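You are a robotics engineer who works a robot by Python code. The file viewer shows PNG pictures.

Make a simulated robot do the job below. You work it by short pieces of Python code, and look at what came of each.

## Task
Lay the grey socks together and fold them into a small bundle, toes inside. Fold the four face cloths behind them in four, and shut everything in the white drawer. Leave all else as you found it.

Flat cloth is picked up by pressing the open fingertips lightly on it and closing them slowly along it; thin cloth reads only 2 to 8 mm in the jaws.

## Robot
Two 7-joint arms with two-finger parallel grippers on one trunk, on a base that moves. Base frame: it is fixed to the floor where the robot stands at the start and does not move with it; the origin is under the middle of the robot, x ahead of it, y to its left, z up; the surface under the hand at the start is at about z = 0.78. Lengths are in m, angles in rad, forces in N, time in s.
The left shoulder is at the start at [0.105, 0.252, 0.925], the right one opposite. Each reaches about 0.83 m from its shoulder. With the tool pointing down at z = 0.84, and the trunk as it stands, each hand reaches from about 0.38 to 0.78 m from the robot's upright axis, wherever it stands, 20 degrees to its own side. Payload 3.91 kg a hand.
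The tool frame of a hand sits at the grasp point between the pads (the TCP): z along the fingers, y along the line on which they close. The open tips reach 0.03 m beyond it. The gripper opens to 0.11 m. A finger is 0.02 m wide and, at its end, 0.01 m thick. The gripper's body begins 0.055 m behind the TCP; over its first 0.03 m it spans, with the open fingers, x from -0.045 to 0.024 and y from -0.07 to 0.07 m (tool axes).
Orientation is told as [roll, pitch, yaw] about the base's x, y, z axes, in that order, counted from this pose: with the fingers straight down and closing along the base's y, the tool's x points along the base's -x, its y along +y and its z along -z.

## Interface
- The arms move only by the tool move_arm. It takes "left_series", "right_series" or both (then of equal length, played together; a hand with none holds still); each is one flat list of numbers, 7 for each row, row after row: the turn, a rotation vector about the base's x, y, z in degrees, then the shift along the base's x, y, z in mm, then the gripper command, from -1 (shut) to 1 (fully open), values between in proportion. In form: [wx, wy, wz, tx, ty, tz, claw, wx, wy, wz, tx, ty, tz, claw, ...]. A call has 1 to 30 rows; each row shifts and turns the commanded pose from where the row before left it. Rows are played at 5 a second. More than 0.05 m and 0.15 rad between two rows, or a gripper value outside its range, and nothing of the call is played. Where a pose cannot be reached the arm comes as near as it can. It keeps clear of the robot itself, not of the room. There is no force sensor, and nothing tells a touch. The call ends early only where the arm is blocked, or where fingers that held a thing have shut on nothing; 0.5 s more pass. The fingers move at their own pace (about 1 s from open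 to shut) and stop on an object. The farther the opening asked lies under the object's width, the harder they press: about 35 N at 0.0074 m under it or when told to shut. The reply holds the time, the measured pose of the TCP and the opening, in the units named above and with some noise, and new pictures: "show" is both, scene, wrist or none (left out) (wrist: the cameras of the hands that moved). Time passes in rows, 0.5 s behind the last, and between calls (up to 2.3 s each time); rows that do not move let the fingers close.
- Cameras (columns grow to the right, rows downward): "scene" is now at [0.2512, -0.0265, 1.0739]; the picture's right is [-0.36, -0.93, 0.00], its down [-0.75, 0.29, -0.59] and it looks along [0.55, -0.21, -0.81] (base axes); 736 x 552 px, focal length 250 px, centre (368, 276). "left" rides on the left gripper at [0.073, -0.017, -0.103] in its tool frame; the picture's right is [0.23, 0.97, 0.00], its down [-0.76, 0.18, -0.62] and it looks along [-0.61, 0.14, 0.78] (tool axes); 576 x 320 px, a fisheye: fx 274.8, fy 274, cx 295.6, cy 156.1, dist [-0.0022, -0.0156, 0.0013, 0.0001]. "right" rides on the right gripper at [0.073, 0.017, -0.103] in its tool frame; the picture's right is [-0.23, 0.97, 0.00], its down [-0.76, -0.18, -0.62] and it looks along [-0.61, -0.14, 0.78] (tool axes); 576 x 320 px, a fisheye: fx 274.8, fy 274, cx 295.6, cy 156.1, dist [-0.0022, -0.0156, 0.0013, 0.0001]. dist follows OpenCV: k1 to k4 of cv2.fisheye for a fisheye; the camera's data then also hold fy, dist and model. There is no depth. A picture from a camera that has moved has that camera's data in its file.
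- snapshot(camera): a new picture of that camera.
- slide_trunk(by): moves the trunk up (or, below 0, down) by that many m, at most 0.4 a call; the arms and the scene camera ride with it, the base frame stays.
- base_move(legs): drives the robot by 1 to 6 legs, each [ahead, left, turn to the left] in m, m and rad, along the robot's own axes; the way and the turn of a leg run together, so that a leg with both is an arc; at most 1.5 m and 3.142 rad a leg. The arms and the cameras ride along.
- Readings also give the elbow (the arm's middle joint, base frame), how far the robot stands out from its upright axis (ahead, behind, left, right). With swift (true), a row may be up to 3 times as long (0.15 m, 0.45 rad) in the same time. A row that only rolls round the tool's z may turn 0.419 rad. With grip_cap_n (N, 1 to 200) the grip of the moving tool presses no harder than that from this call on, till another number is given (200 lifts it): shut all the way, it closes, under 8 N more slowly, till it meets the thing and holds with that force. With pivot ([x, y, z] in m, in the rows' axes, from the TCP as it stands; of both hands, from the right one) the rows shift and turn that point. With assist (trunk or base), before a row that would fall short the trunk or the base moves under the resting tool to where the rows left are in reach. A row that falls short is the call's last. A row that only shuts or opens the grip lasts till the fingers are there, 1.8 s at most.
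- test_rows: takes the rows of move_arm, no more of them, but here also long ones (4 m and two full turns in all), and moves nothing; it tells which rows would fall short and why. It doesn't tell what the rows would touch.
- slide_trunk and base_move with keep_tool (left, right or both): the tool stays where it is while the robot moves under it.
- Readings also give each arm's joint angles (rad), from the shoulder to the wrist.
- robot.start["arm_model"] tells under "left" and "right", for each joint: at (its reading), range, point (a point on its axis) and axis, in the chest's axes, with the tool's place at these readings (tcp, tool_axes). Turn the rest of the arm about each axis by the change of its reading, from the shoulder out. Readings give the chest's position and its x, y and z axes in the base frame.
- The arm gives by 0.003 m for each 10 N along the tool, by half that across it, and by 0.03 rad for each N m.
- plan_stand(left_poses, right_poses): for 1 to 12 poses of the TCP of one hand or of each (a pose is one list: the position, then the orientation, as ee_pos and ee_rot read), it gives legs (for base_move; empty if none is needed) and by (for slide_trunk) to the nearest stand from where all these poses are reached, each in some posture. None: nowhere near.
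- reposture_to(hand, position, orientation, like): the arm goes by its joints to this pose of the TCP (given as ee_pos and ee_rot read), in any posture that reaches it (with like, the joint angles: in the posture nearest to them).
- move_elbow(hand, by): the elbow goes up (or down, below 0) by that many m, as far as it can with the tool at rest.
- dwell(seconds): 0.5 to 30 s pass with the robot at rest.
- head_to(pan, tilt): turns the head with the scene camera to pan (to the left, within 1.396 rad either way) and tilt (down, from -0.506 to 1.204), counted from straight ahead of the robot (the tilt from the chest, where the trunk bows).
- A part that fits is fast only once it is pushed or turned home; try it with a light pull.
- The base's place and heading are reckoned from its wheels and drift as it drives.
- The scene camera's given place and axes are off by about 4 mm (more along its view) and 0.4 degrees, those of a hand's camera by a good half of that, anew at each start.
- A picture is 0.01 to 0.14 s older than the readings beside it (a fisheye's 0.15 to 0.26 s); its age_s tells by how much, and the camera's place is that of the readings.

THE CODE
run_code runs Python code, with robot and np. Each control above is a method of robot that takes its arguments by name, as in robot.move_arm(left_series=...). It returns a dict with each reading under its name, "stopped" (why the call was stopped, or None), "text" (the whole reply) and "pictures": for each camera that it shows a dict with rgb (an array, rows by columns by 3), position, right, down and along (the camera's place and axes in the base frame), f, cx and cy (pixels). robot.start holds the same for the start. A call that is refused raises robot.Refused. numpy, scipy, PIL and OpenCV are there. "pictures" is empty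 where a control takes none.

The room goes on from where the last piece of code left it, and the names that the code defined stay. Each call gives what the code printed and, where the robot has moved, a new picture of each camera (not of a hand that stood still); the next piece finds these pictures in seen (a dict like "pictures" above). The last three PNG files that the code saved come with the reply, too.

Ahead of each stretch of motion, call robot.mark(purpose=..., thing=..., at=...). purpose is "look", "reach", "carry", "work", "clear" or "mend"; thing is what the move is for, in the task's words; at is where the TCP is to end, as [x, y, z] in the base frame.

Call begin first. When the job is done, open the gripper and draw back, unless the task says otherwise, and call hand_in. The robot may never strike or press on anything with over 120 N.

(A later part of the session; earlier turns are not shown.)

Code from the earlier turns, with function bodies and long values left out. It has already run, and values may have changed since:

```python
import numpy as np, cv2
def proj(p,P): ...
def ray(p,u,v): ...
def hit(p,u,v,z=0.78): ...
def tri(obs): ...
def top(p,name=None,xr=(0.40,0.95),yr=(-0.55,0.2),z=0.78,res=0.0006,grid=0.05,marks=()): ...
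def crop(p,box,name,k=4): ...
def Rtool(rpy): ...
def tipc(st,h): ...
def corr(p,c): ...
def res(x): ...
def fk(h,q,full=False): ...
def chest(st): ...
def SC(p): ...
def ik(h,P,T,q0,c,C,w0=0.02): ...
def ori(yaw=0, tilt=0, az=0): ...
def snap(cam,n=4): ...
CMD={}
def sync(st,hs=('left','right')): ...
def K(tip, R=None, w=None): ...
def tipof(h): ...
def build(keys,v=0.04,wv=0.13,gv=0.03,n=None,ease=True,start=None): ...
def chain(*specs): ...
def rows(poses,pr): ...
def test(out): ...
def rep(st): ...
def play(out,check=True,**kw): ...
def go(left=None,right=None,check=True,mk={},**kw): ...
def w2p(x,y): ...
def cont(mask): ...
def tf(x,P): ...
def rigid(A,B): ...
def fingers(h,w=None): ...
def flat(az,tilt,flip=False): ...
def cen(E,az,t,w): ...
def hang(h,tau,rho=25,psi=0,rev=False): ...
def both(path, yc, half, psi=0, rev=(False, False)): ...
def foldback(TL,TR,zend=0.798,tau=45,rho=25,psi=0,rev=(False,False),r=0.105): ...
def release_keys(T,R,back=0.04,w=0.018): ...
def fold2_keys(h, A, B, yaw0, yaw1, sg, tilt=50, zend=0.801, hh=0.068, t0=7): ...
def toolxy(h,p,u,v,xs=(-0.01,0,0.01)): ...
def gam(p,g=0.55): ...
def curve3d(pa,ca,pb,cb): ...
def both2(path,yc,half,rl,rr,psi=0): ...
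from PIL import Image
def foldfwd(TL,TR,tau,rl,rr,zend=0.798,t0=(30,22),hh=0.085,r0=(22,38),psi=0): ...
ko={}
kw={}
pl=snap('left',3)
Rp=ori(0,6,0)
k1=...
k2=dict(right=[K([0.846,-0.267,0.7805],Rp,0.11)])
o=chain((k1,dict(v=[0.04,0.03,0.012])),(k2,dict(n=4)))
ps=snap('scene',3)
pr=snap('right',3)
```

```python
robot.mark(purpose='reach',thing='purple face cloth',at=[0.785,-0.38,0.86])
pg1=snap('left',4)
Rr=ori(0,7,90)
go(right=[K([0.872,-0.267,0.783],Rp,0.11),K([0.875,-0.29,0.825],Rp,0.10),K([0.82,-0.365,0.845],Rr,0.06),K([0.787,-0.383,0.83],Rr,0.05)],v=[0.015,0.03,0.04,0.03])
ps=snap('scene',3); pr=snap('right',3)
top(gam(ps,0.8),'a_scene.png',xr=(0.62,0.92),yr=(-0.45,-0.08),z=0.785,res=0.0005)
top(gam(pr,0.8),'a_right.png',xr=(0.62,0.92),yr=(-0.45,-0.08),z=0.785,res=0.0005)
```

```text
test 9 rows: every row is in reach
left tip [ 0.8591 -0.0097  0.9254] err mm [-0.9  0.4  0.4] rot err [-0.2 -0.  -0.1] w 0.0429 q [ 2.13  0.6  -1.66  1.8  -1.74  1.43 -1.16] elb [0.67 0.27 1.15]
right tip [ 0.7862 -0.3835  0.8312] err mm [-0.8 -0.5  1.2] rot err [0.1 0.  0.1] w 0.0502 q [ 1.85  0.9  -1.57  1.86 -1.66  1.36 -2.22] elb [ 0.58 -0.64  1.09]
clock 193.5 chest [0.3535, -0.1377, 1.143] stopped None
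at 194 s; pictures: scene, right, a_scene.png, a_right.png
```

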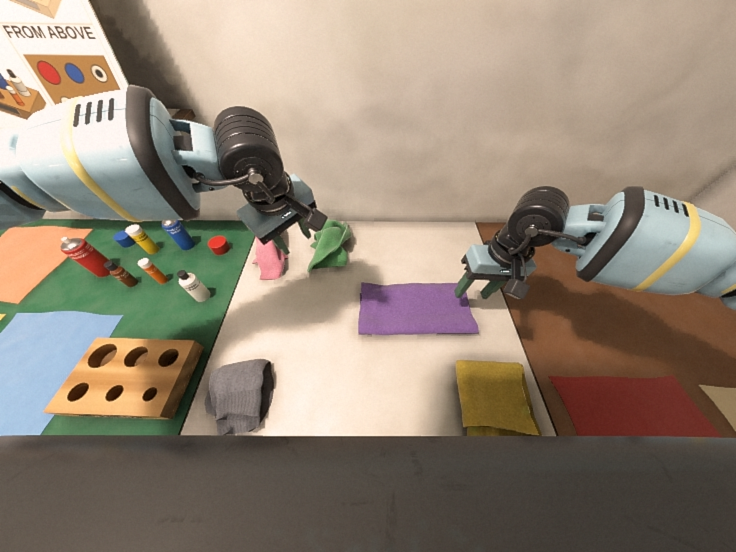

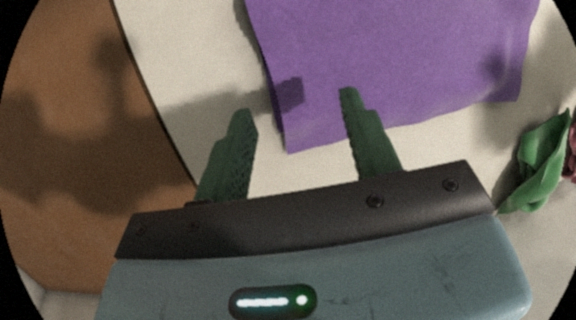

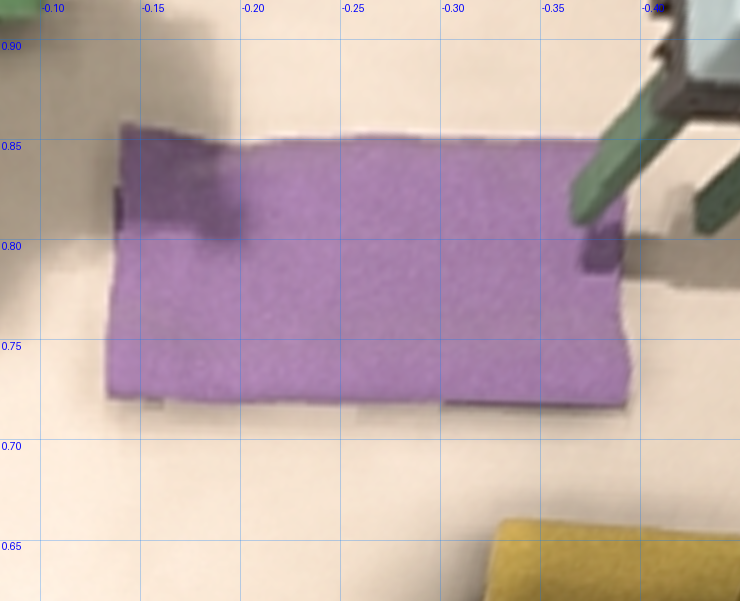

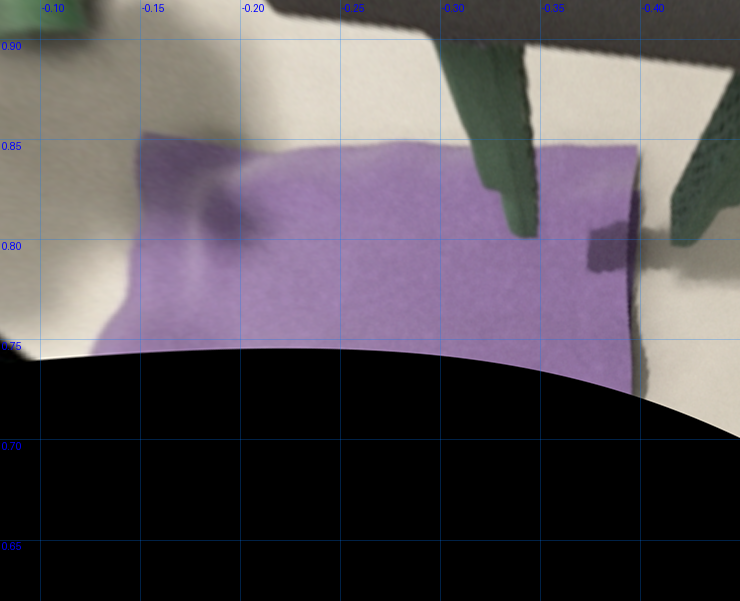

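```python
robot.mark(purpose='reach',thing='purple face cloth',at=[0.785,-0.372,0.81])
c0=np.array([0.785,-0.382,0.7805]);c1=np.array([0.785,-0.369,0.779])
o=chain((dict(right=[K(c0+[0,0,0.014],Rr,0.05),K(c0,Rr,0.05)]),dict(v=[0.025,0.01])),(dict(right=[K(c1,Rr,0.0)]),dict(n=7,ease=False)))
play(o)
pr=snap('right',2)
Image.fromarray(gam(pr,0.8)['rgb']).resize((1152,640)).save('a_right.png')
```

```text
test 11 rows: every row is in reach
left tip [ 0.8587 -0.0098  0.9255] err mm [-1.3  0.3  0.5] rot err [-0.2 -0.  -0.1] w 0.0429 q [ 2.13  0.6  -1.66  1.8  -1.75  1.43 -1.16] elb [0.67 0.27 1.15]
right tip [ 0.7849 -0.369   0.7858] err mm [-0.2 -0.   6.8] rot err [ 0.1 -0.2  0.3] w 0.0077 q [ 1.77  0.85 -1.6   1.82 -1.74  1.28 -2.2 ] elb [ 0.59 -0.63  1.07]
clock 196.1 chest [0.3529, -0.1378, 1.143] stopped None
at 196 s; pictures: scene, right, a_right.png
```

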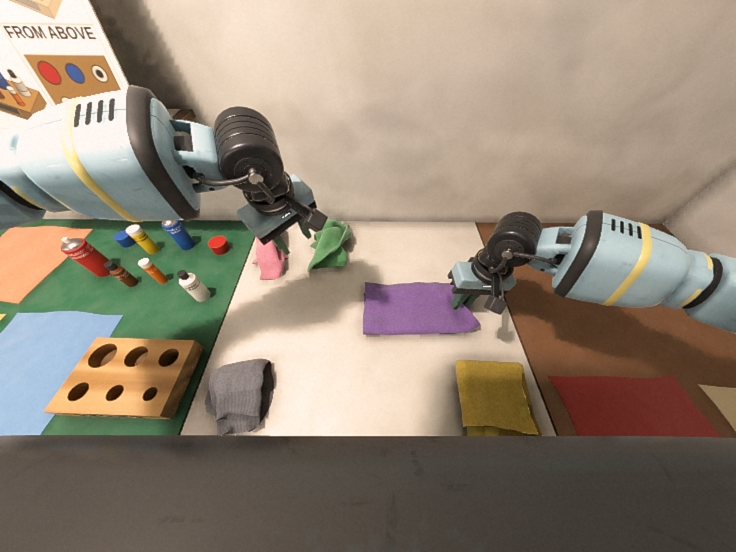

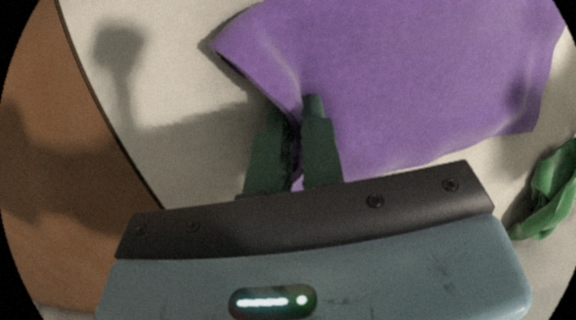

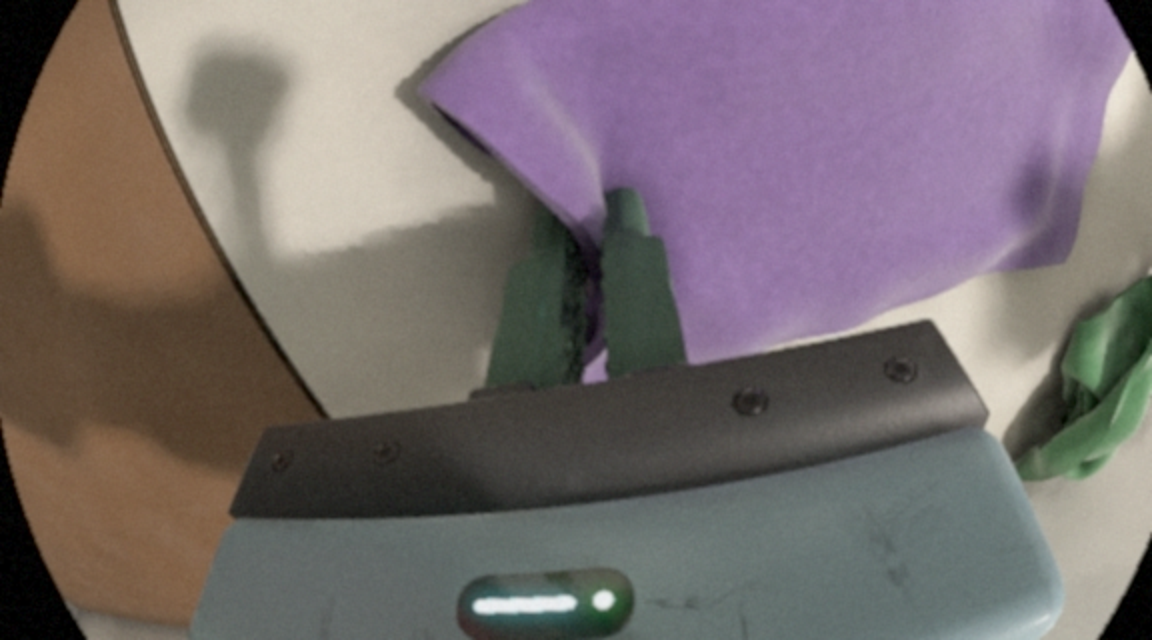

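```python
ps=snap('scene',4)
top(gam(ps,0.8),'a_scene.png',xr=(0.62,0.92),yr=(-0.45,-0.08),z=0.785,res=0.0005)
crop(gam(pr,0.7),(200,20,400,220),'a_c.png',5)
ks=fold2_keys('right',(0.785,-0.369),(0.785,-0.19),0,0,90)
test(build(dict(right=ks),v=0.028))
```

```text
test 11 rows: right hand would fall short: row 8, 9, 10, 11 (row 8: the arm would meet the other arm; short by 0.027 m and 0.105 rad; another posture of the arm reaches the last pose; with assist the robot looks for a place from which the rows are in reach)
at 196 s; pictures: scene, a_scene.png, a_c.png
```

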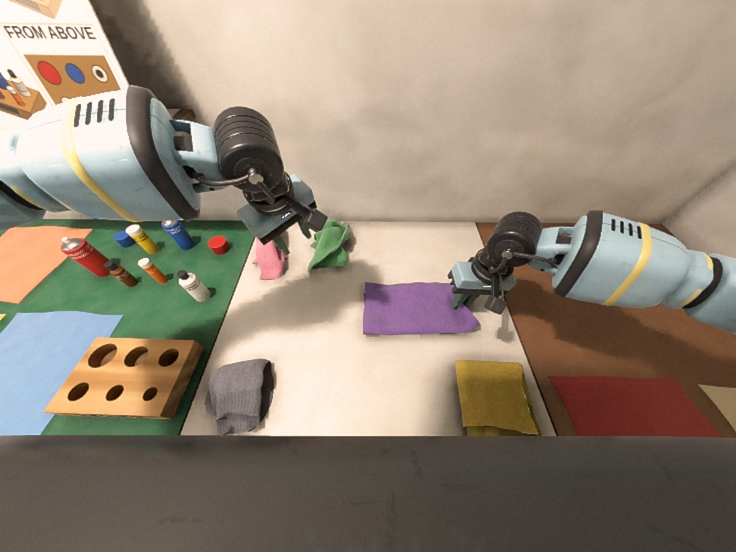

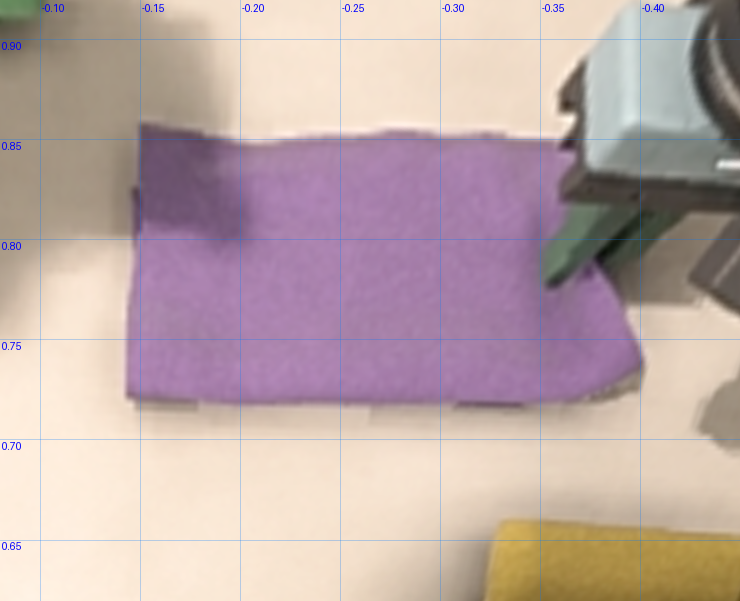

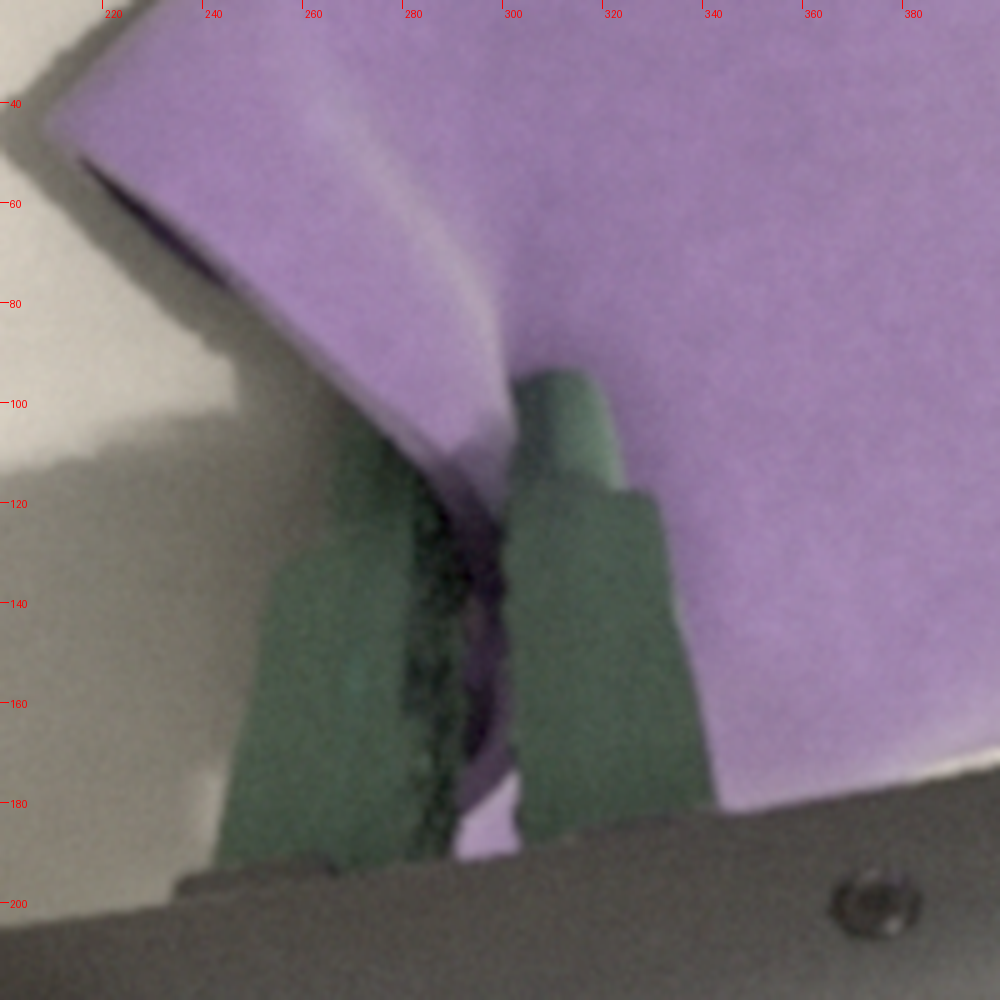

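```python
ks=fold2_keys('right',(0.785,-0.369),(0.785,-0.190),0,0,90)
kl=[K([0.86,0.04,0.935],ori(40,14,-10)),K([0.86,0.10,0.94],ori(35,16,-30)),K([0.86,0.13,0.94],ori(32,18,-40))]
Rend=ks[-1][1];Tend=ks[-1][0]
a,b=release_keys(Tend,Rend,back=0.055,w=0.022)
o=chain((dict(right=ks,left=kl),dict(v=0.028)),(dict(right=a),dict(n=2,ease=False)),(dict(right=b),dict(v=0.018)))
if test(o):
    robot.mark(purpose='work',thing='purple face cloth',at=[0.785,-0.167,0.82])
    go(right=ks,left=kl,v=0.028,check=False)
    ps=snap('scene',3); pr=snap('right',3)
    top(gam(ps,0.8),'a_scene.png',xr=(0.62,0.92),yr=(-0.45,-0.08),z=0.785,res=0.0005)
    top(gam(pr,0.8),'a_right.png',xr=(0.62,0.92),yr=(-0.45,-0.08),z=0.785,res=0.0005)
```

```text
test 19 rows: right hand would fall short: row 16, 17, 18 (row 16: the arm would meet the robot's body; short by 0.013 m and 0.0 rad; no clear posture reaches the last pose from here; it does with the base 0.071 m ahead and 0.071 to the left; it does with the tool turned by [0.367, -0.244, 0.279] rad about the base axes; with assist the robot looks for a place from which the rows are in reach)
at 196 s; pictures: scene
```

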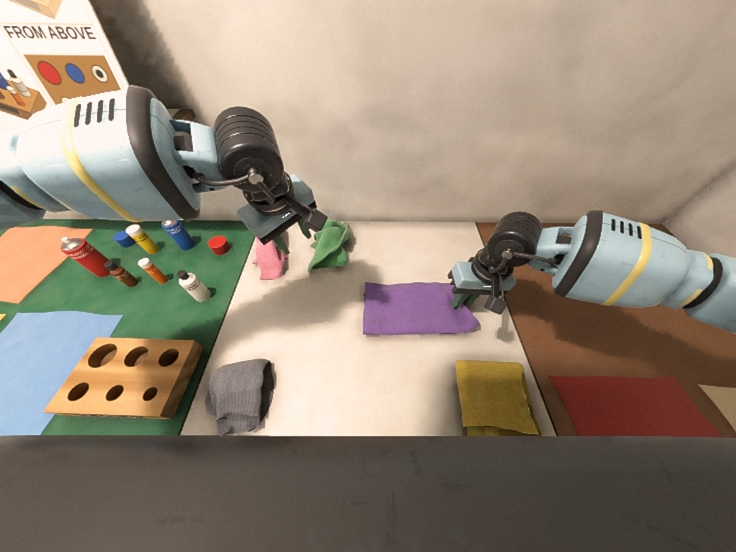

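```python
for tl,tl2 in ((46,36),(42,33),(38,30)):
    ks=fold2_keys('right',(0.785,-0.369),(0.785,-0.190),0,0,90,tilt=tl)
    Rend=ks[-1][1];Tend=ks[-1][0]
    a,b=release_keys(Tend,Rend,back=0.055,w=0.022)
    b=[K(b[0][0],ori(0,-(tl+tl2)/2,90),b[0][2]),K(b[1][0],ori(0,-tl2,90),b[1][2])]
    o=chain((dict(right=ks,left=kl),dict(v=0.028)),(dict(right=a),dict(n=2,ease=False)),(dict(right=b),dict(v=0.018)))
    if test(o):
        print(tl)
        robot.mark(purpose='work',thing='purple face cloth',at=[0.785,-0.168,0.82])
        go(right=ks,left=kl,v=0.028,check=False)
        ps=snap('scene',3); pr=snap('right',3)
        top(gam(ps,0.8),'a_scene.png',xr=(0.62,0.92),yr=(-0.45,-0.08),z=0.785,res=0.0005)
        top(gam(pr,0.8),'a_right.png',xr=(0.62,0.92),yr=(-0.45,-0.08),z=0.785,res=0.0005)
        break
```

```text
test 19 rows: every row is in reach
46
left tip [0.8596 0.1301 0.9414] err mm [-0.4  0.1  1.4] rot err [-0.1  0.1  0. ] w 0.0429 q [ 2.1   1.05 -1.59  1.85 -1.58  1.28 -1.74] elb [0.58 0.38 1.14]
right tip [ 0.7842 -0.1897  0.803 ] err mm [-0.7  0.2  2.1] rot err [ 0.1  0.1 -0.2] w 0.0064 q [ 1.99 -0.28 -2.13  1.08 -1.55  1.84 -1.83] elb [ 0.68 -0.28  1.1 ]
clock 198.9 chest [0.3539, -0.1375, 1.142] stopped None
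at 199 s; pictures: scene, right, left, a_scene.png, a_right.png
```

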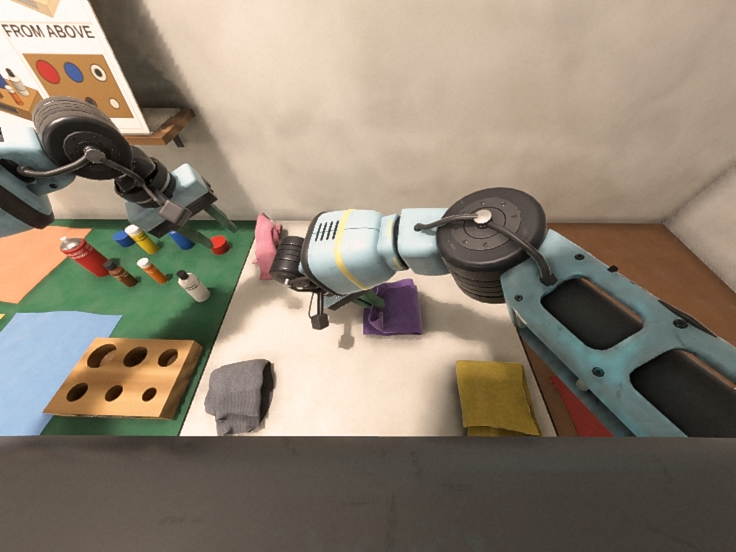

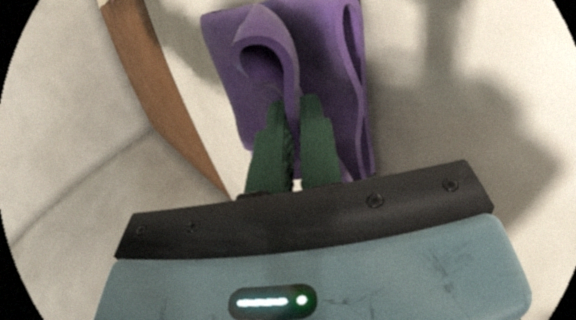

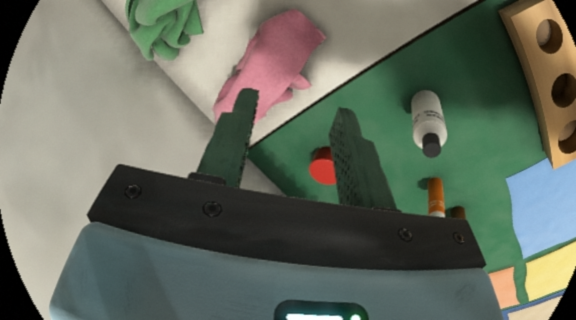

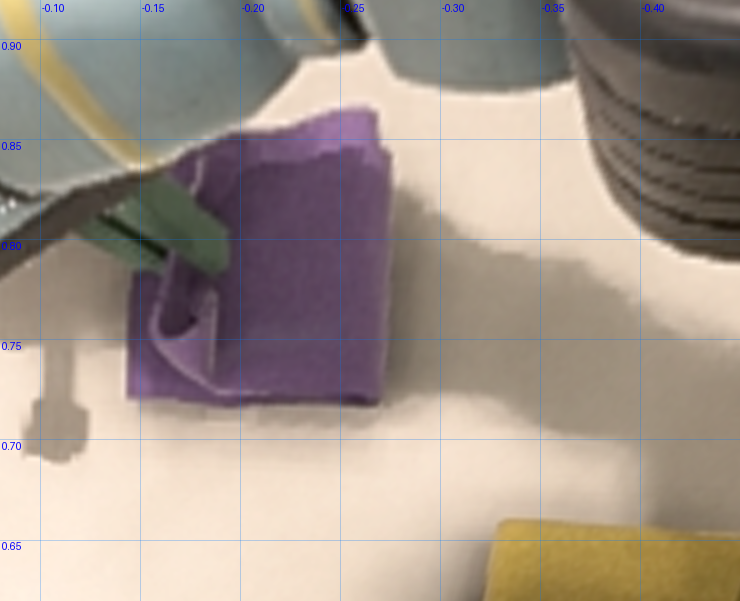

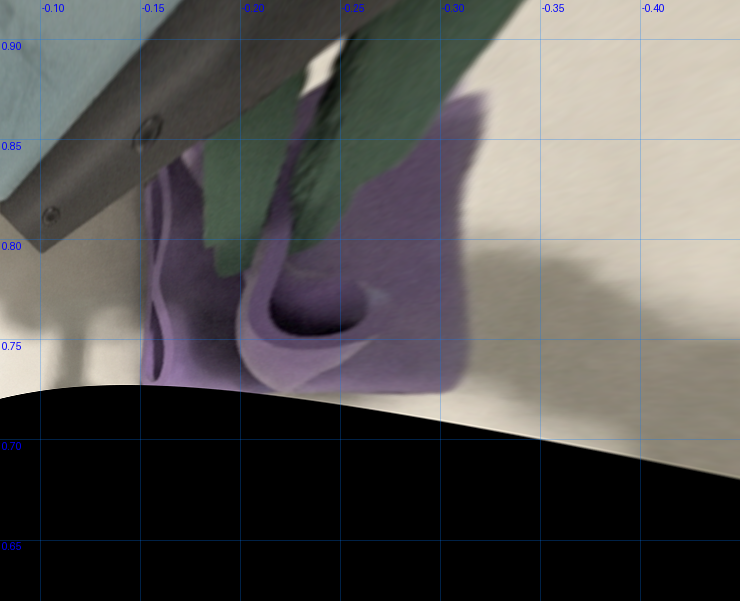

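```python
pr=snap('right',6);ps=snap('scene',6);pg2=snap('left',4)
crop(gam(pr,0.55),(190,0,390,200),'a_c.png',5)
crop(gam(ps,0.6),(345,270,435,345),'a_d.png',11)
```

```text
at 199 s; pictures: a_c.png, a_d.png
```

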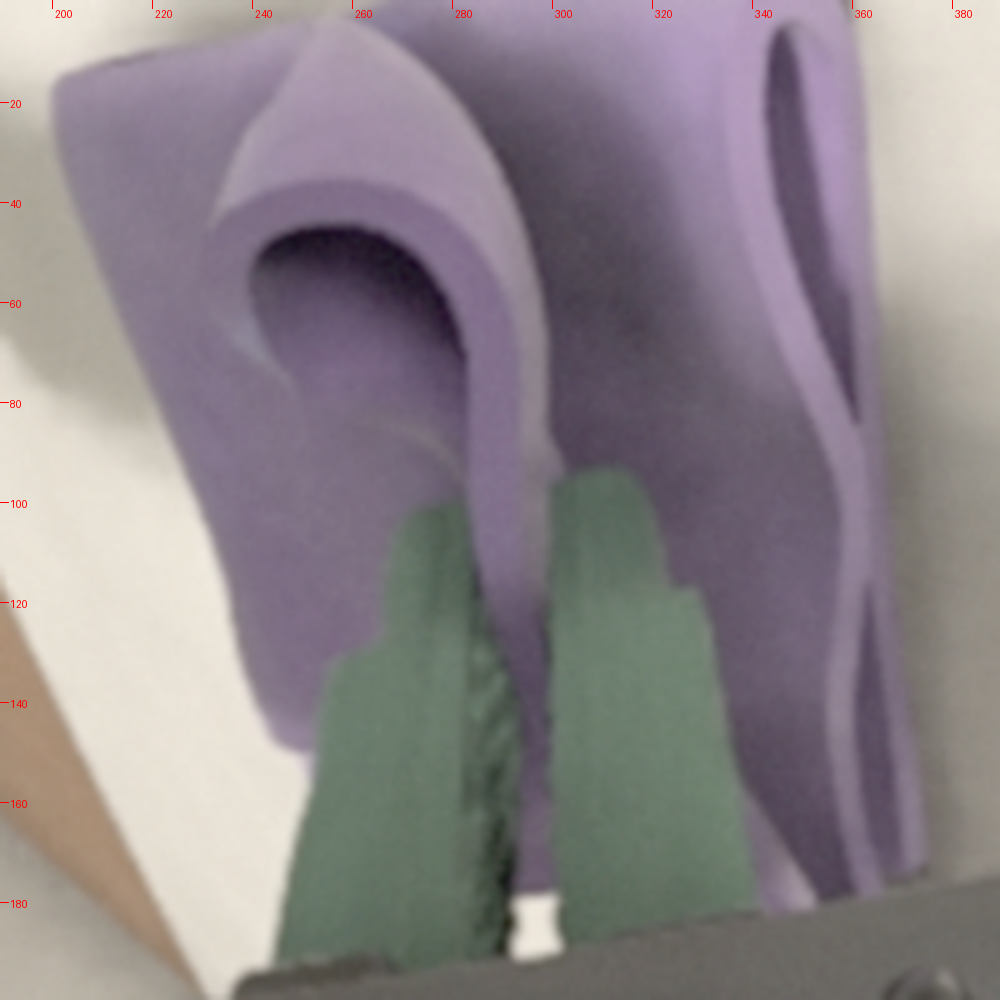

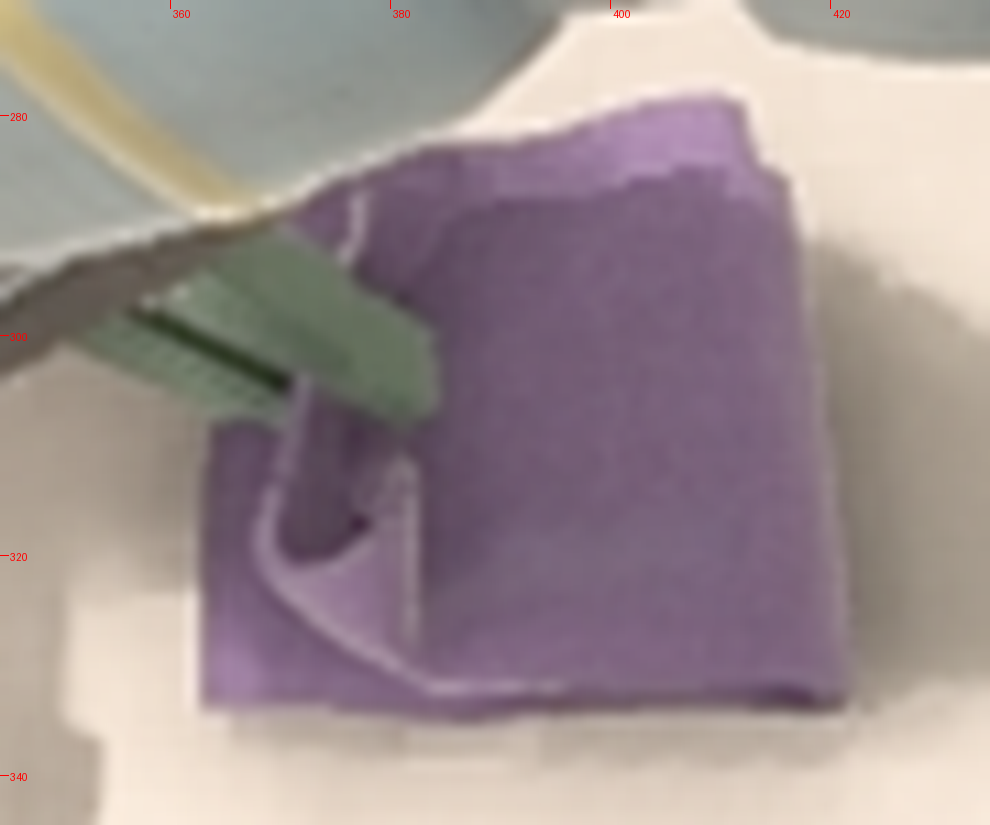

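```python
robot.mark(purpose='clear',thing='purple face cloth',at=[0.79,-0.12,0.86])
b2=b+[K([0.80,-0.135,0.865],ori(0,-20,90),0.05)]
play(chain((dict(right=a),dict(n=2,ease=False)),(dict(right=b2),dict(v=[0.016,0.018,0.03]))))
pr=snap('right',6);ps=snap('scene',6)
crop(gam(pr,0.6),(130,0,400,200),'a_c.png',4)
crop(gam(ps,0.6),(345,270,435,345),'a_d.png',11)
```

```text
test 9 rows: every row is in reach
left tip [0.8595 0.1298 0.9411] err mm [-0.5 -0.2  1.1] rot err [-0.1  0.1  0. ] w 0.0429 q [ 2.09  1.05 -1.59  1.85 -1.58  1.28 -1.74] elb [0.58 0.38 1.14]
right tip [ 0.7991 -0.135   0.8672] err mm [-1.  -0.1  2.2] rot err [ 0.1 -0.1  0.2] w 0.0502 q [ 2.08 -0.08 -1.81  1.28 -1.56  1.69 -1.82] elb [ 0.7  -0.34  1.14]
clock 201.2 chest [0.3536, -0.138, 1.1433] stopped None
at 201 s; pictures: scene, right, a_c.png, a_d.png
```

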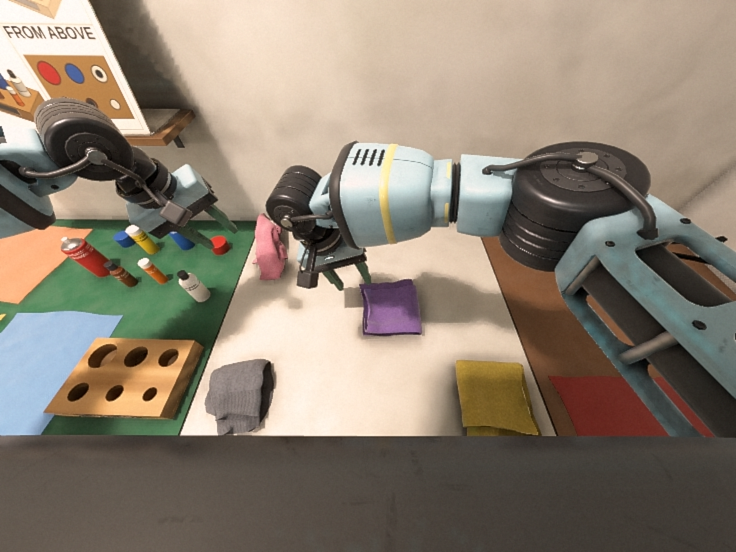

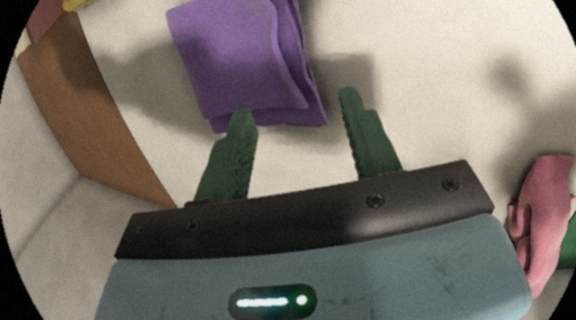

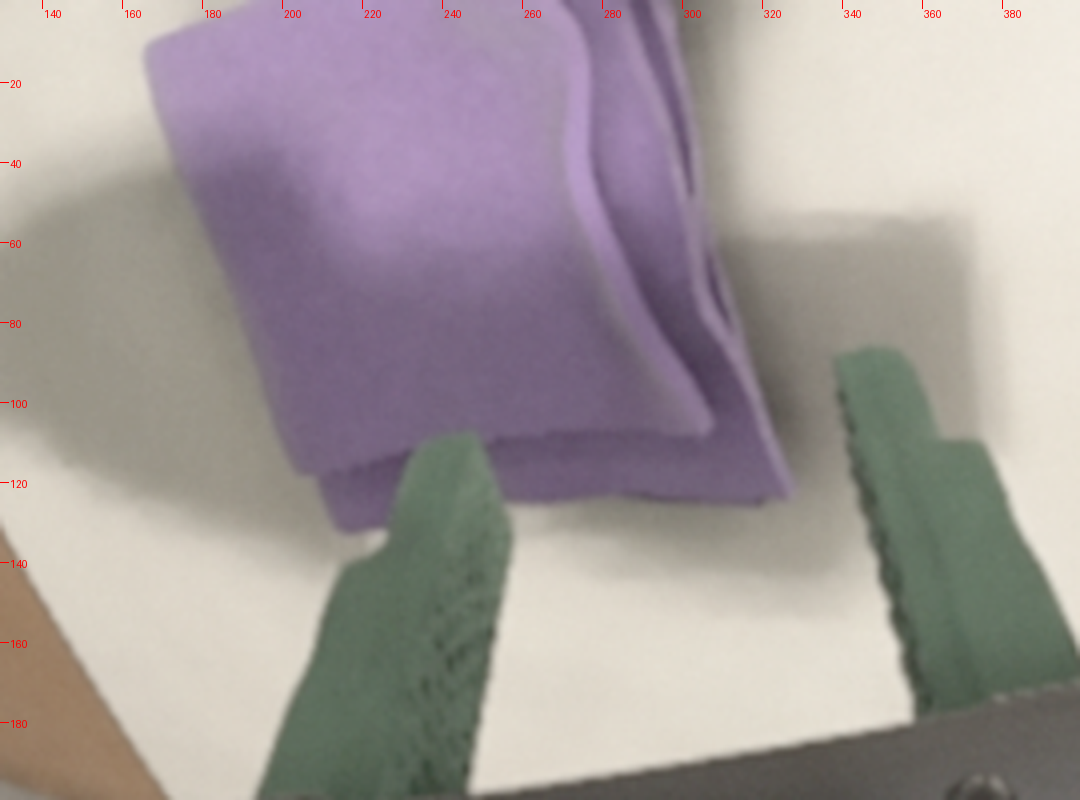

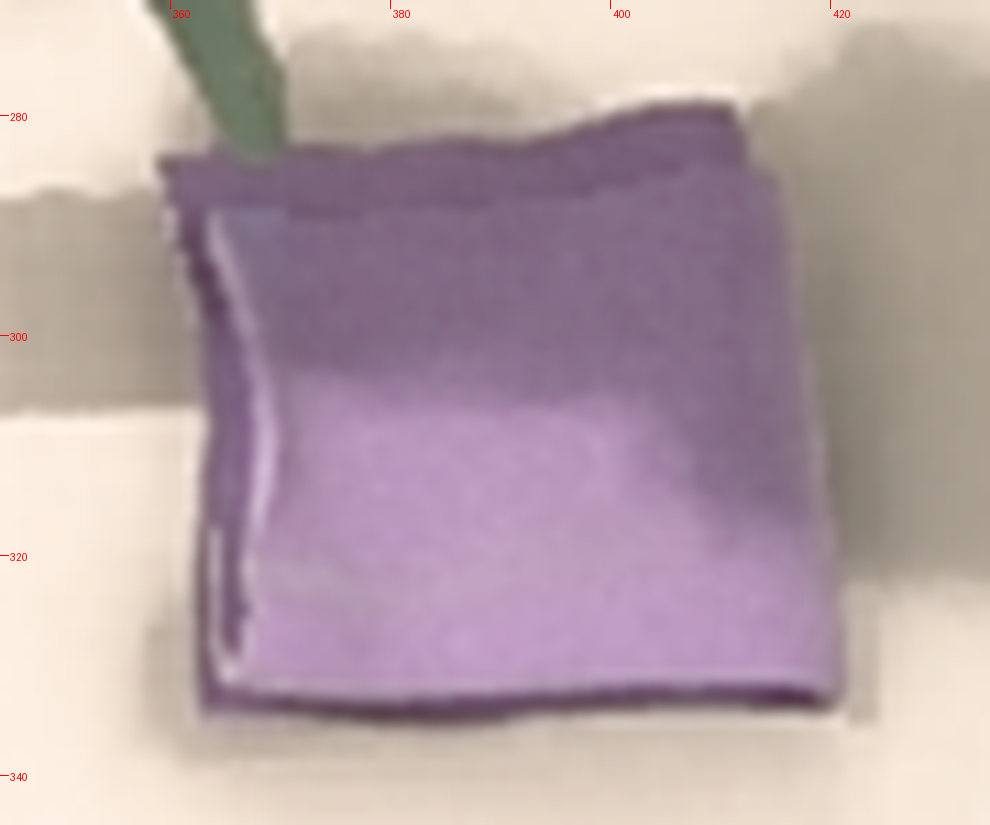

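```python
top(gam(ps,0.8),'a_scene.png',xr=(0.5,0.92),yr=(-0.45,0.1),z=0.79,res=0.0006)
def pushkeys(c0,head0,turn,R,straight,d=0.075,z=0.7808,w=0.07,yawoff=180):
    # cloth centre c0, heading head0 (deg), turning by turn (deg, + left) on radius R, then straight
    ks=[];c0=np.array(c0,float);sg=np.sign(turn)
    icr=c0+sg*R*np.array([-np.sin(np.radians(head0)),np.cos(np.radians(head0))])
    for f in np.linspace(0,1,5):
        hd=np.radians(head0+turn*f);u=np.array([np.cos(hd),np.sin(hd)]);c=icr-sg*R*np.array([-u[1],u[0]])
        ks.append(K([*(c-d*u),z],ori(np.degrees(hd)-yawoff),w))
    ks.append(K([*(c+(straight-d)*u),z],ori(np.degrees(hd)-yawoff),w))
    return ks
kp=pushkeys((0.778,-0.205),90,90,0.122,0.072)
print([k[0].round(3) for k in kp])
k0=[K([0.785,-0.25,0.86],ori(-55),0.07),K([0.778,-0.298,0.825],ori(-90),0.07),K([0.778,-0.297,0.7808],ori(-90),0.07)]
o=chain((dict(right=k0),dict(v=[0.04,0.035,0.02])),(dict(right=kp),dict(v=0.02)))
robot.mark(purpose='carry',thing='purple face cloth',at=[0.66,-0.083,0.81])
play(o)
ps=snap('scene',4)
top(gam(ps,0.8),'a_scene.png',xr=(0.5,0.92),yr=(-0.45,0.1),z=0.79,res=0.0006)
```

```text
[array([ 0.778, -0.28 ,  0.781]), array([ 0.797, -0.228,  0.781]), array([ 0.795, -0.172,  0.781]), array([ 0.772, -0.121,  0.781]), array([ 0.731, -0.083,  0.781]), array([ 0.659, -0.083,  0.781])]
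test 34 rows: every row is in reach
left tip [0.8596 0.1301 0.9411] err mm [-0.4  0.1  1.1] rot err [-0.1  0.1  0. ] w 0.0429 q [ 2.09  1.05 -1.59  1.85 -1.58  1.28 -1.74] elb [0.58 0.38 1.14]
right tip [ 0.6579 -0.083   0.782 ] err mm [-1.2  0.1  1.2] rot err [-0.2 -0.2 -0.2] w 0.0691 q [ 1.91  0.02 -1.86  1.8  -1.77  1.33 -1.34] elb [ 0.69 -0.38  1.08]
clock 208.6 chest [0.3536, -0.1378, 1.1431] stopped None
at 209 s; pictures: scene, right, a_scene.png
```

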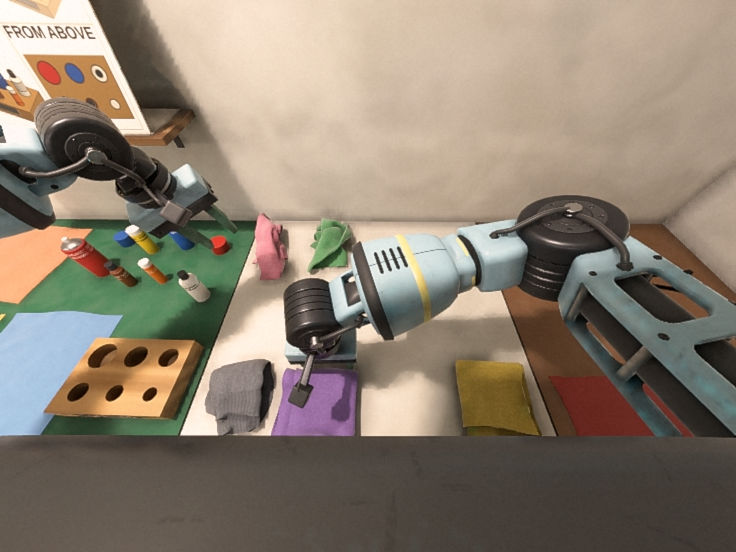

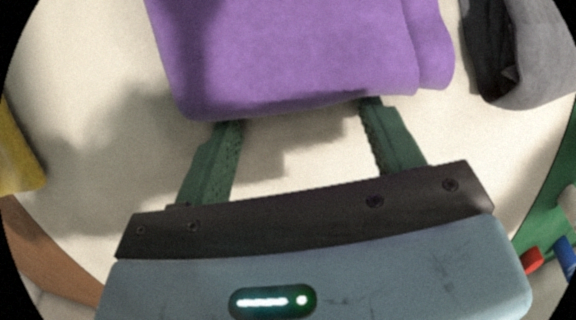

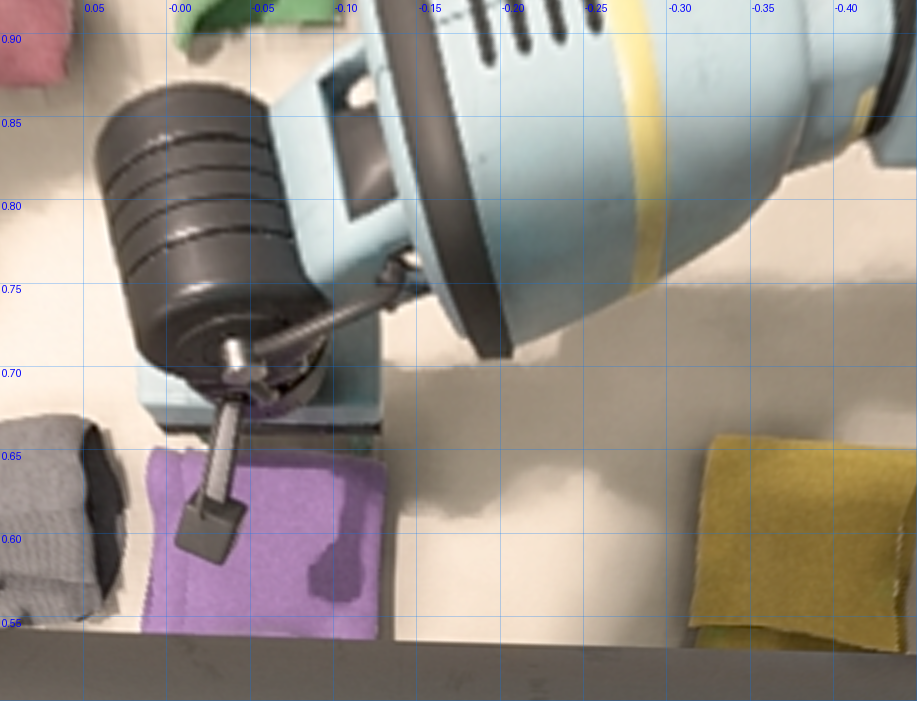

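```python
ps=snap('scene',8)
crop(gam(pg1,0.7),(135,0,320,125),'a_c.png',6)
crop(gam(ps,0.7),(245,205,365,290),'a_d.png',9)
crop(gam(pl,0.6),(0,80,210,230),'a_e.png',5)
```

```text
at 209 s; pictures: a_c.png, a_d.png, a_e.png
```

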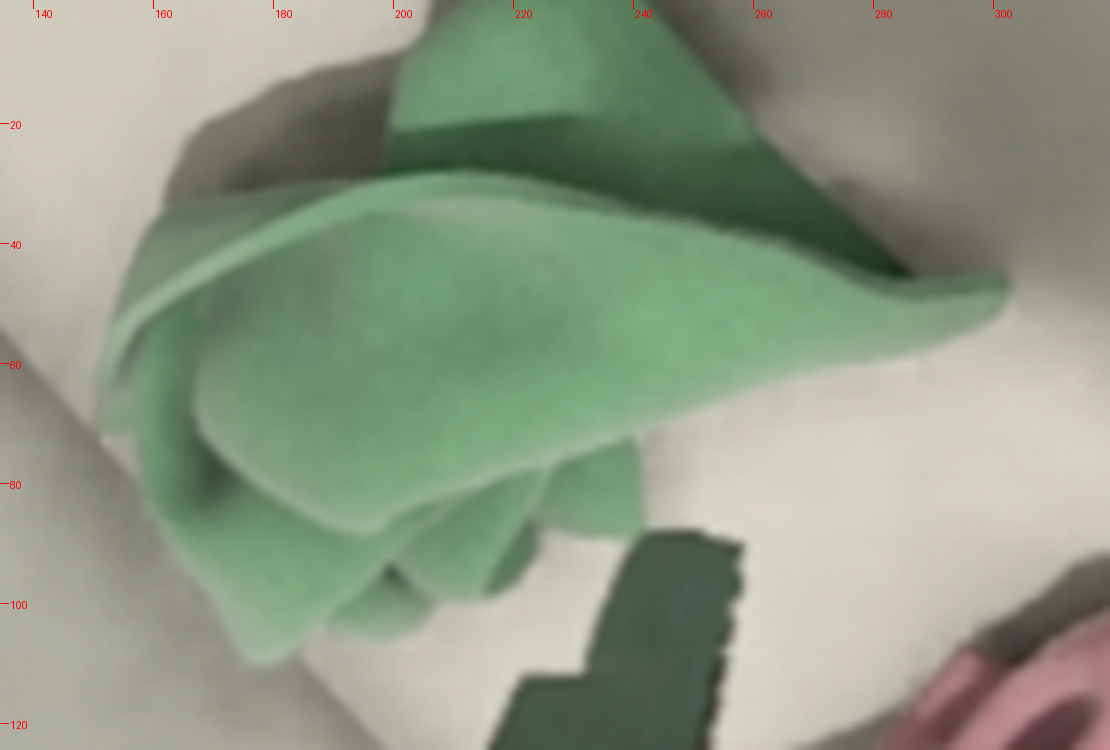

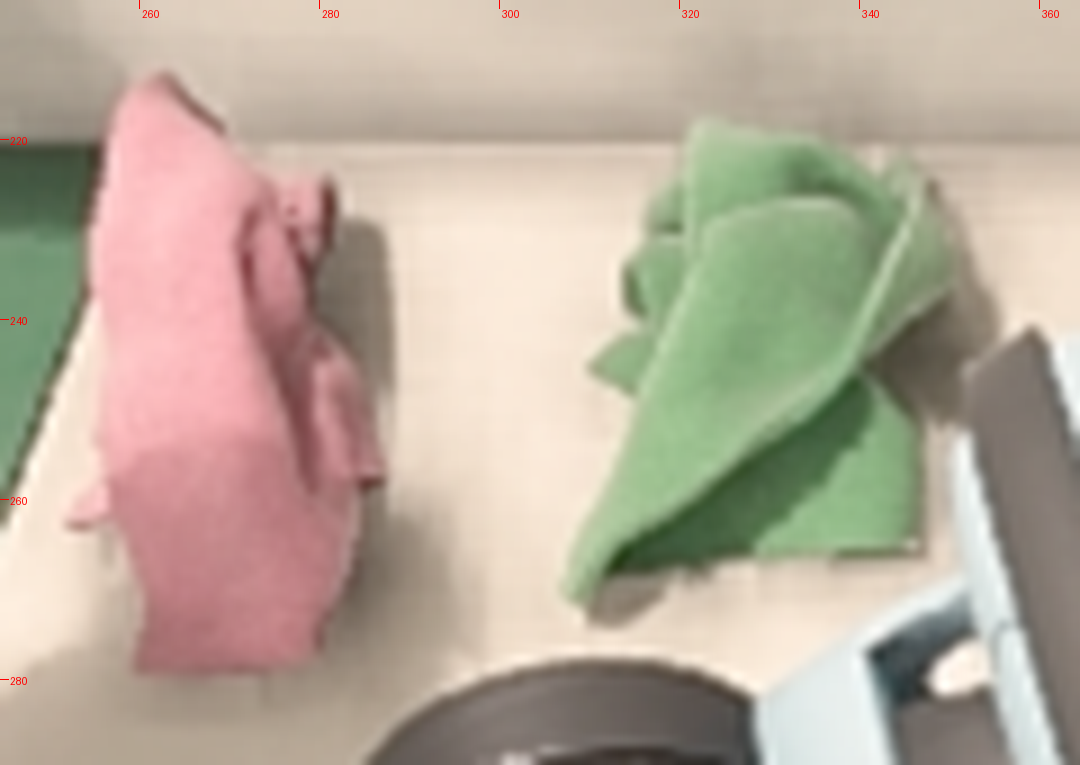

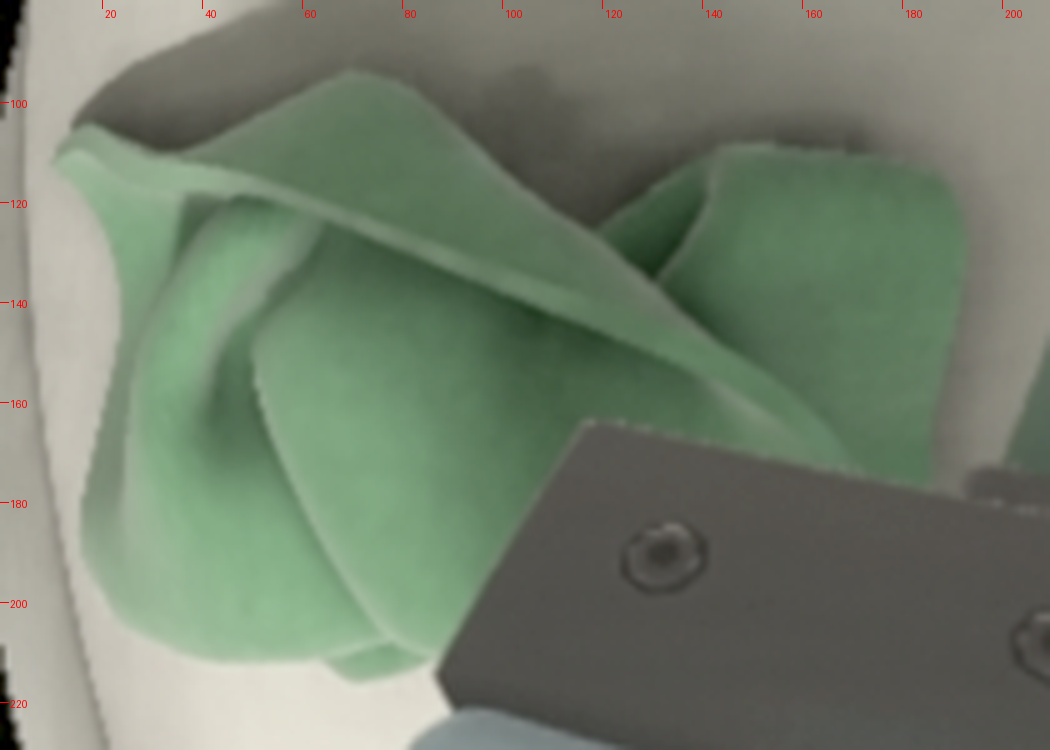

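```python
print('tip',tri([(ps,308,271.5),(pg1,302.5,47.5)]))
print('far',tri([(ps,346.5,223),(pg1,152,71),(pl,12,110)]))
print('left corner',tri([(ps,310,245),(pg1,242,89)]))
curve3d(pg1,[(295,47),(285,48),(270,42),(255,37),(235,33),(210,30),(190,35),(170,44)],ps,[(309.5,271),(312,265),(320,260),(330,252),(338,245),(343,235),(346.5,226)])
print('fold')
curve3d(pg1,[(295,55),(280,58),(260,64),(240,72),(215,80),(195,87)],ps,[(306.5,270),(308,265),(312,255),(316,246),(320,238),(324,229)])
crop(gam(pg2,0.6),(110,0,220,75),'a_c.png',9)
crop(gam(pg2,0.7),(195,0,345,135),'a_d.png',7)
print(pg1['position'],ps['position'])
```

```text
tip (array([ 0.88623594, -0.00755837,  0.7954696 ]), [array([-0.5, -0.1]), array([-0.7, -1. ])])
far (array([ 1.07468025, -0.09560593,  0.78541077]), [array([-1.4,  0.1]), array([-1.1, -3.4]), array([-2.2,  0.9])])
left corner (array([ 0.96938112, -0.0045596 ,  0.80405589]), [array([-0.6, -0.1]), array([-0.8, -1.2])])
[295.  47.] [ 0.8984 -0.0079  0.7818] [310. 271.] 1.5
[285.  48.] [ 0.9052 -0.0132  0.7884] [311. 267.] 0.1
[270.  42.] [ 0.9035 -0.0307  0.8101] [316. 262.] 0.4
[255.  37.] [ 0.9087 -0.0441  0.8173] [322. 259.] 0.4
[235.  33.] [ 0.919  -0.0587  0.8228] [328. 254.] 0.3
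[210.  30.] [ 0.934  -0.0757  0.8277] [334. 248.] 0.4
[190.  35.] [ 0.9617 -0.0861  0.8198] [339. 242.] 0.3
[170.  44.] [ 0.9908 -0.0946  0.8178] [343. 235.] 0.3
fold
[295.  55.] [0.9066 0.0016 0.7758] [306. 270.] 1.1
[280.  58.] [ 0.9085 -0.0107  0.8046] [309. 262.] 0.0
[260.  64.] [ 0.9242 -0.0186  0.8153] [312. 255.] 0.1
[240.  72.] [ 0.9585 -0.0199  0.8013] [315. 248.] 0.1
[215.  80.] [ 0.9883 -0.0298  0.8061] [319. 239.] 0.3
[195.  87.] [ 1.0138 -0.0383  0.8111] [323. 231.] 0.2
[ 0.7854 -0.0715  1.0431] [ 0.498677   -0.14656055  1.29082585]
at 209 s; pictures: a_c.png, a_d.png
```

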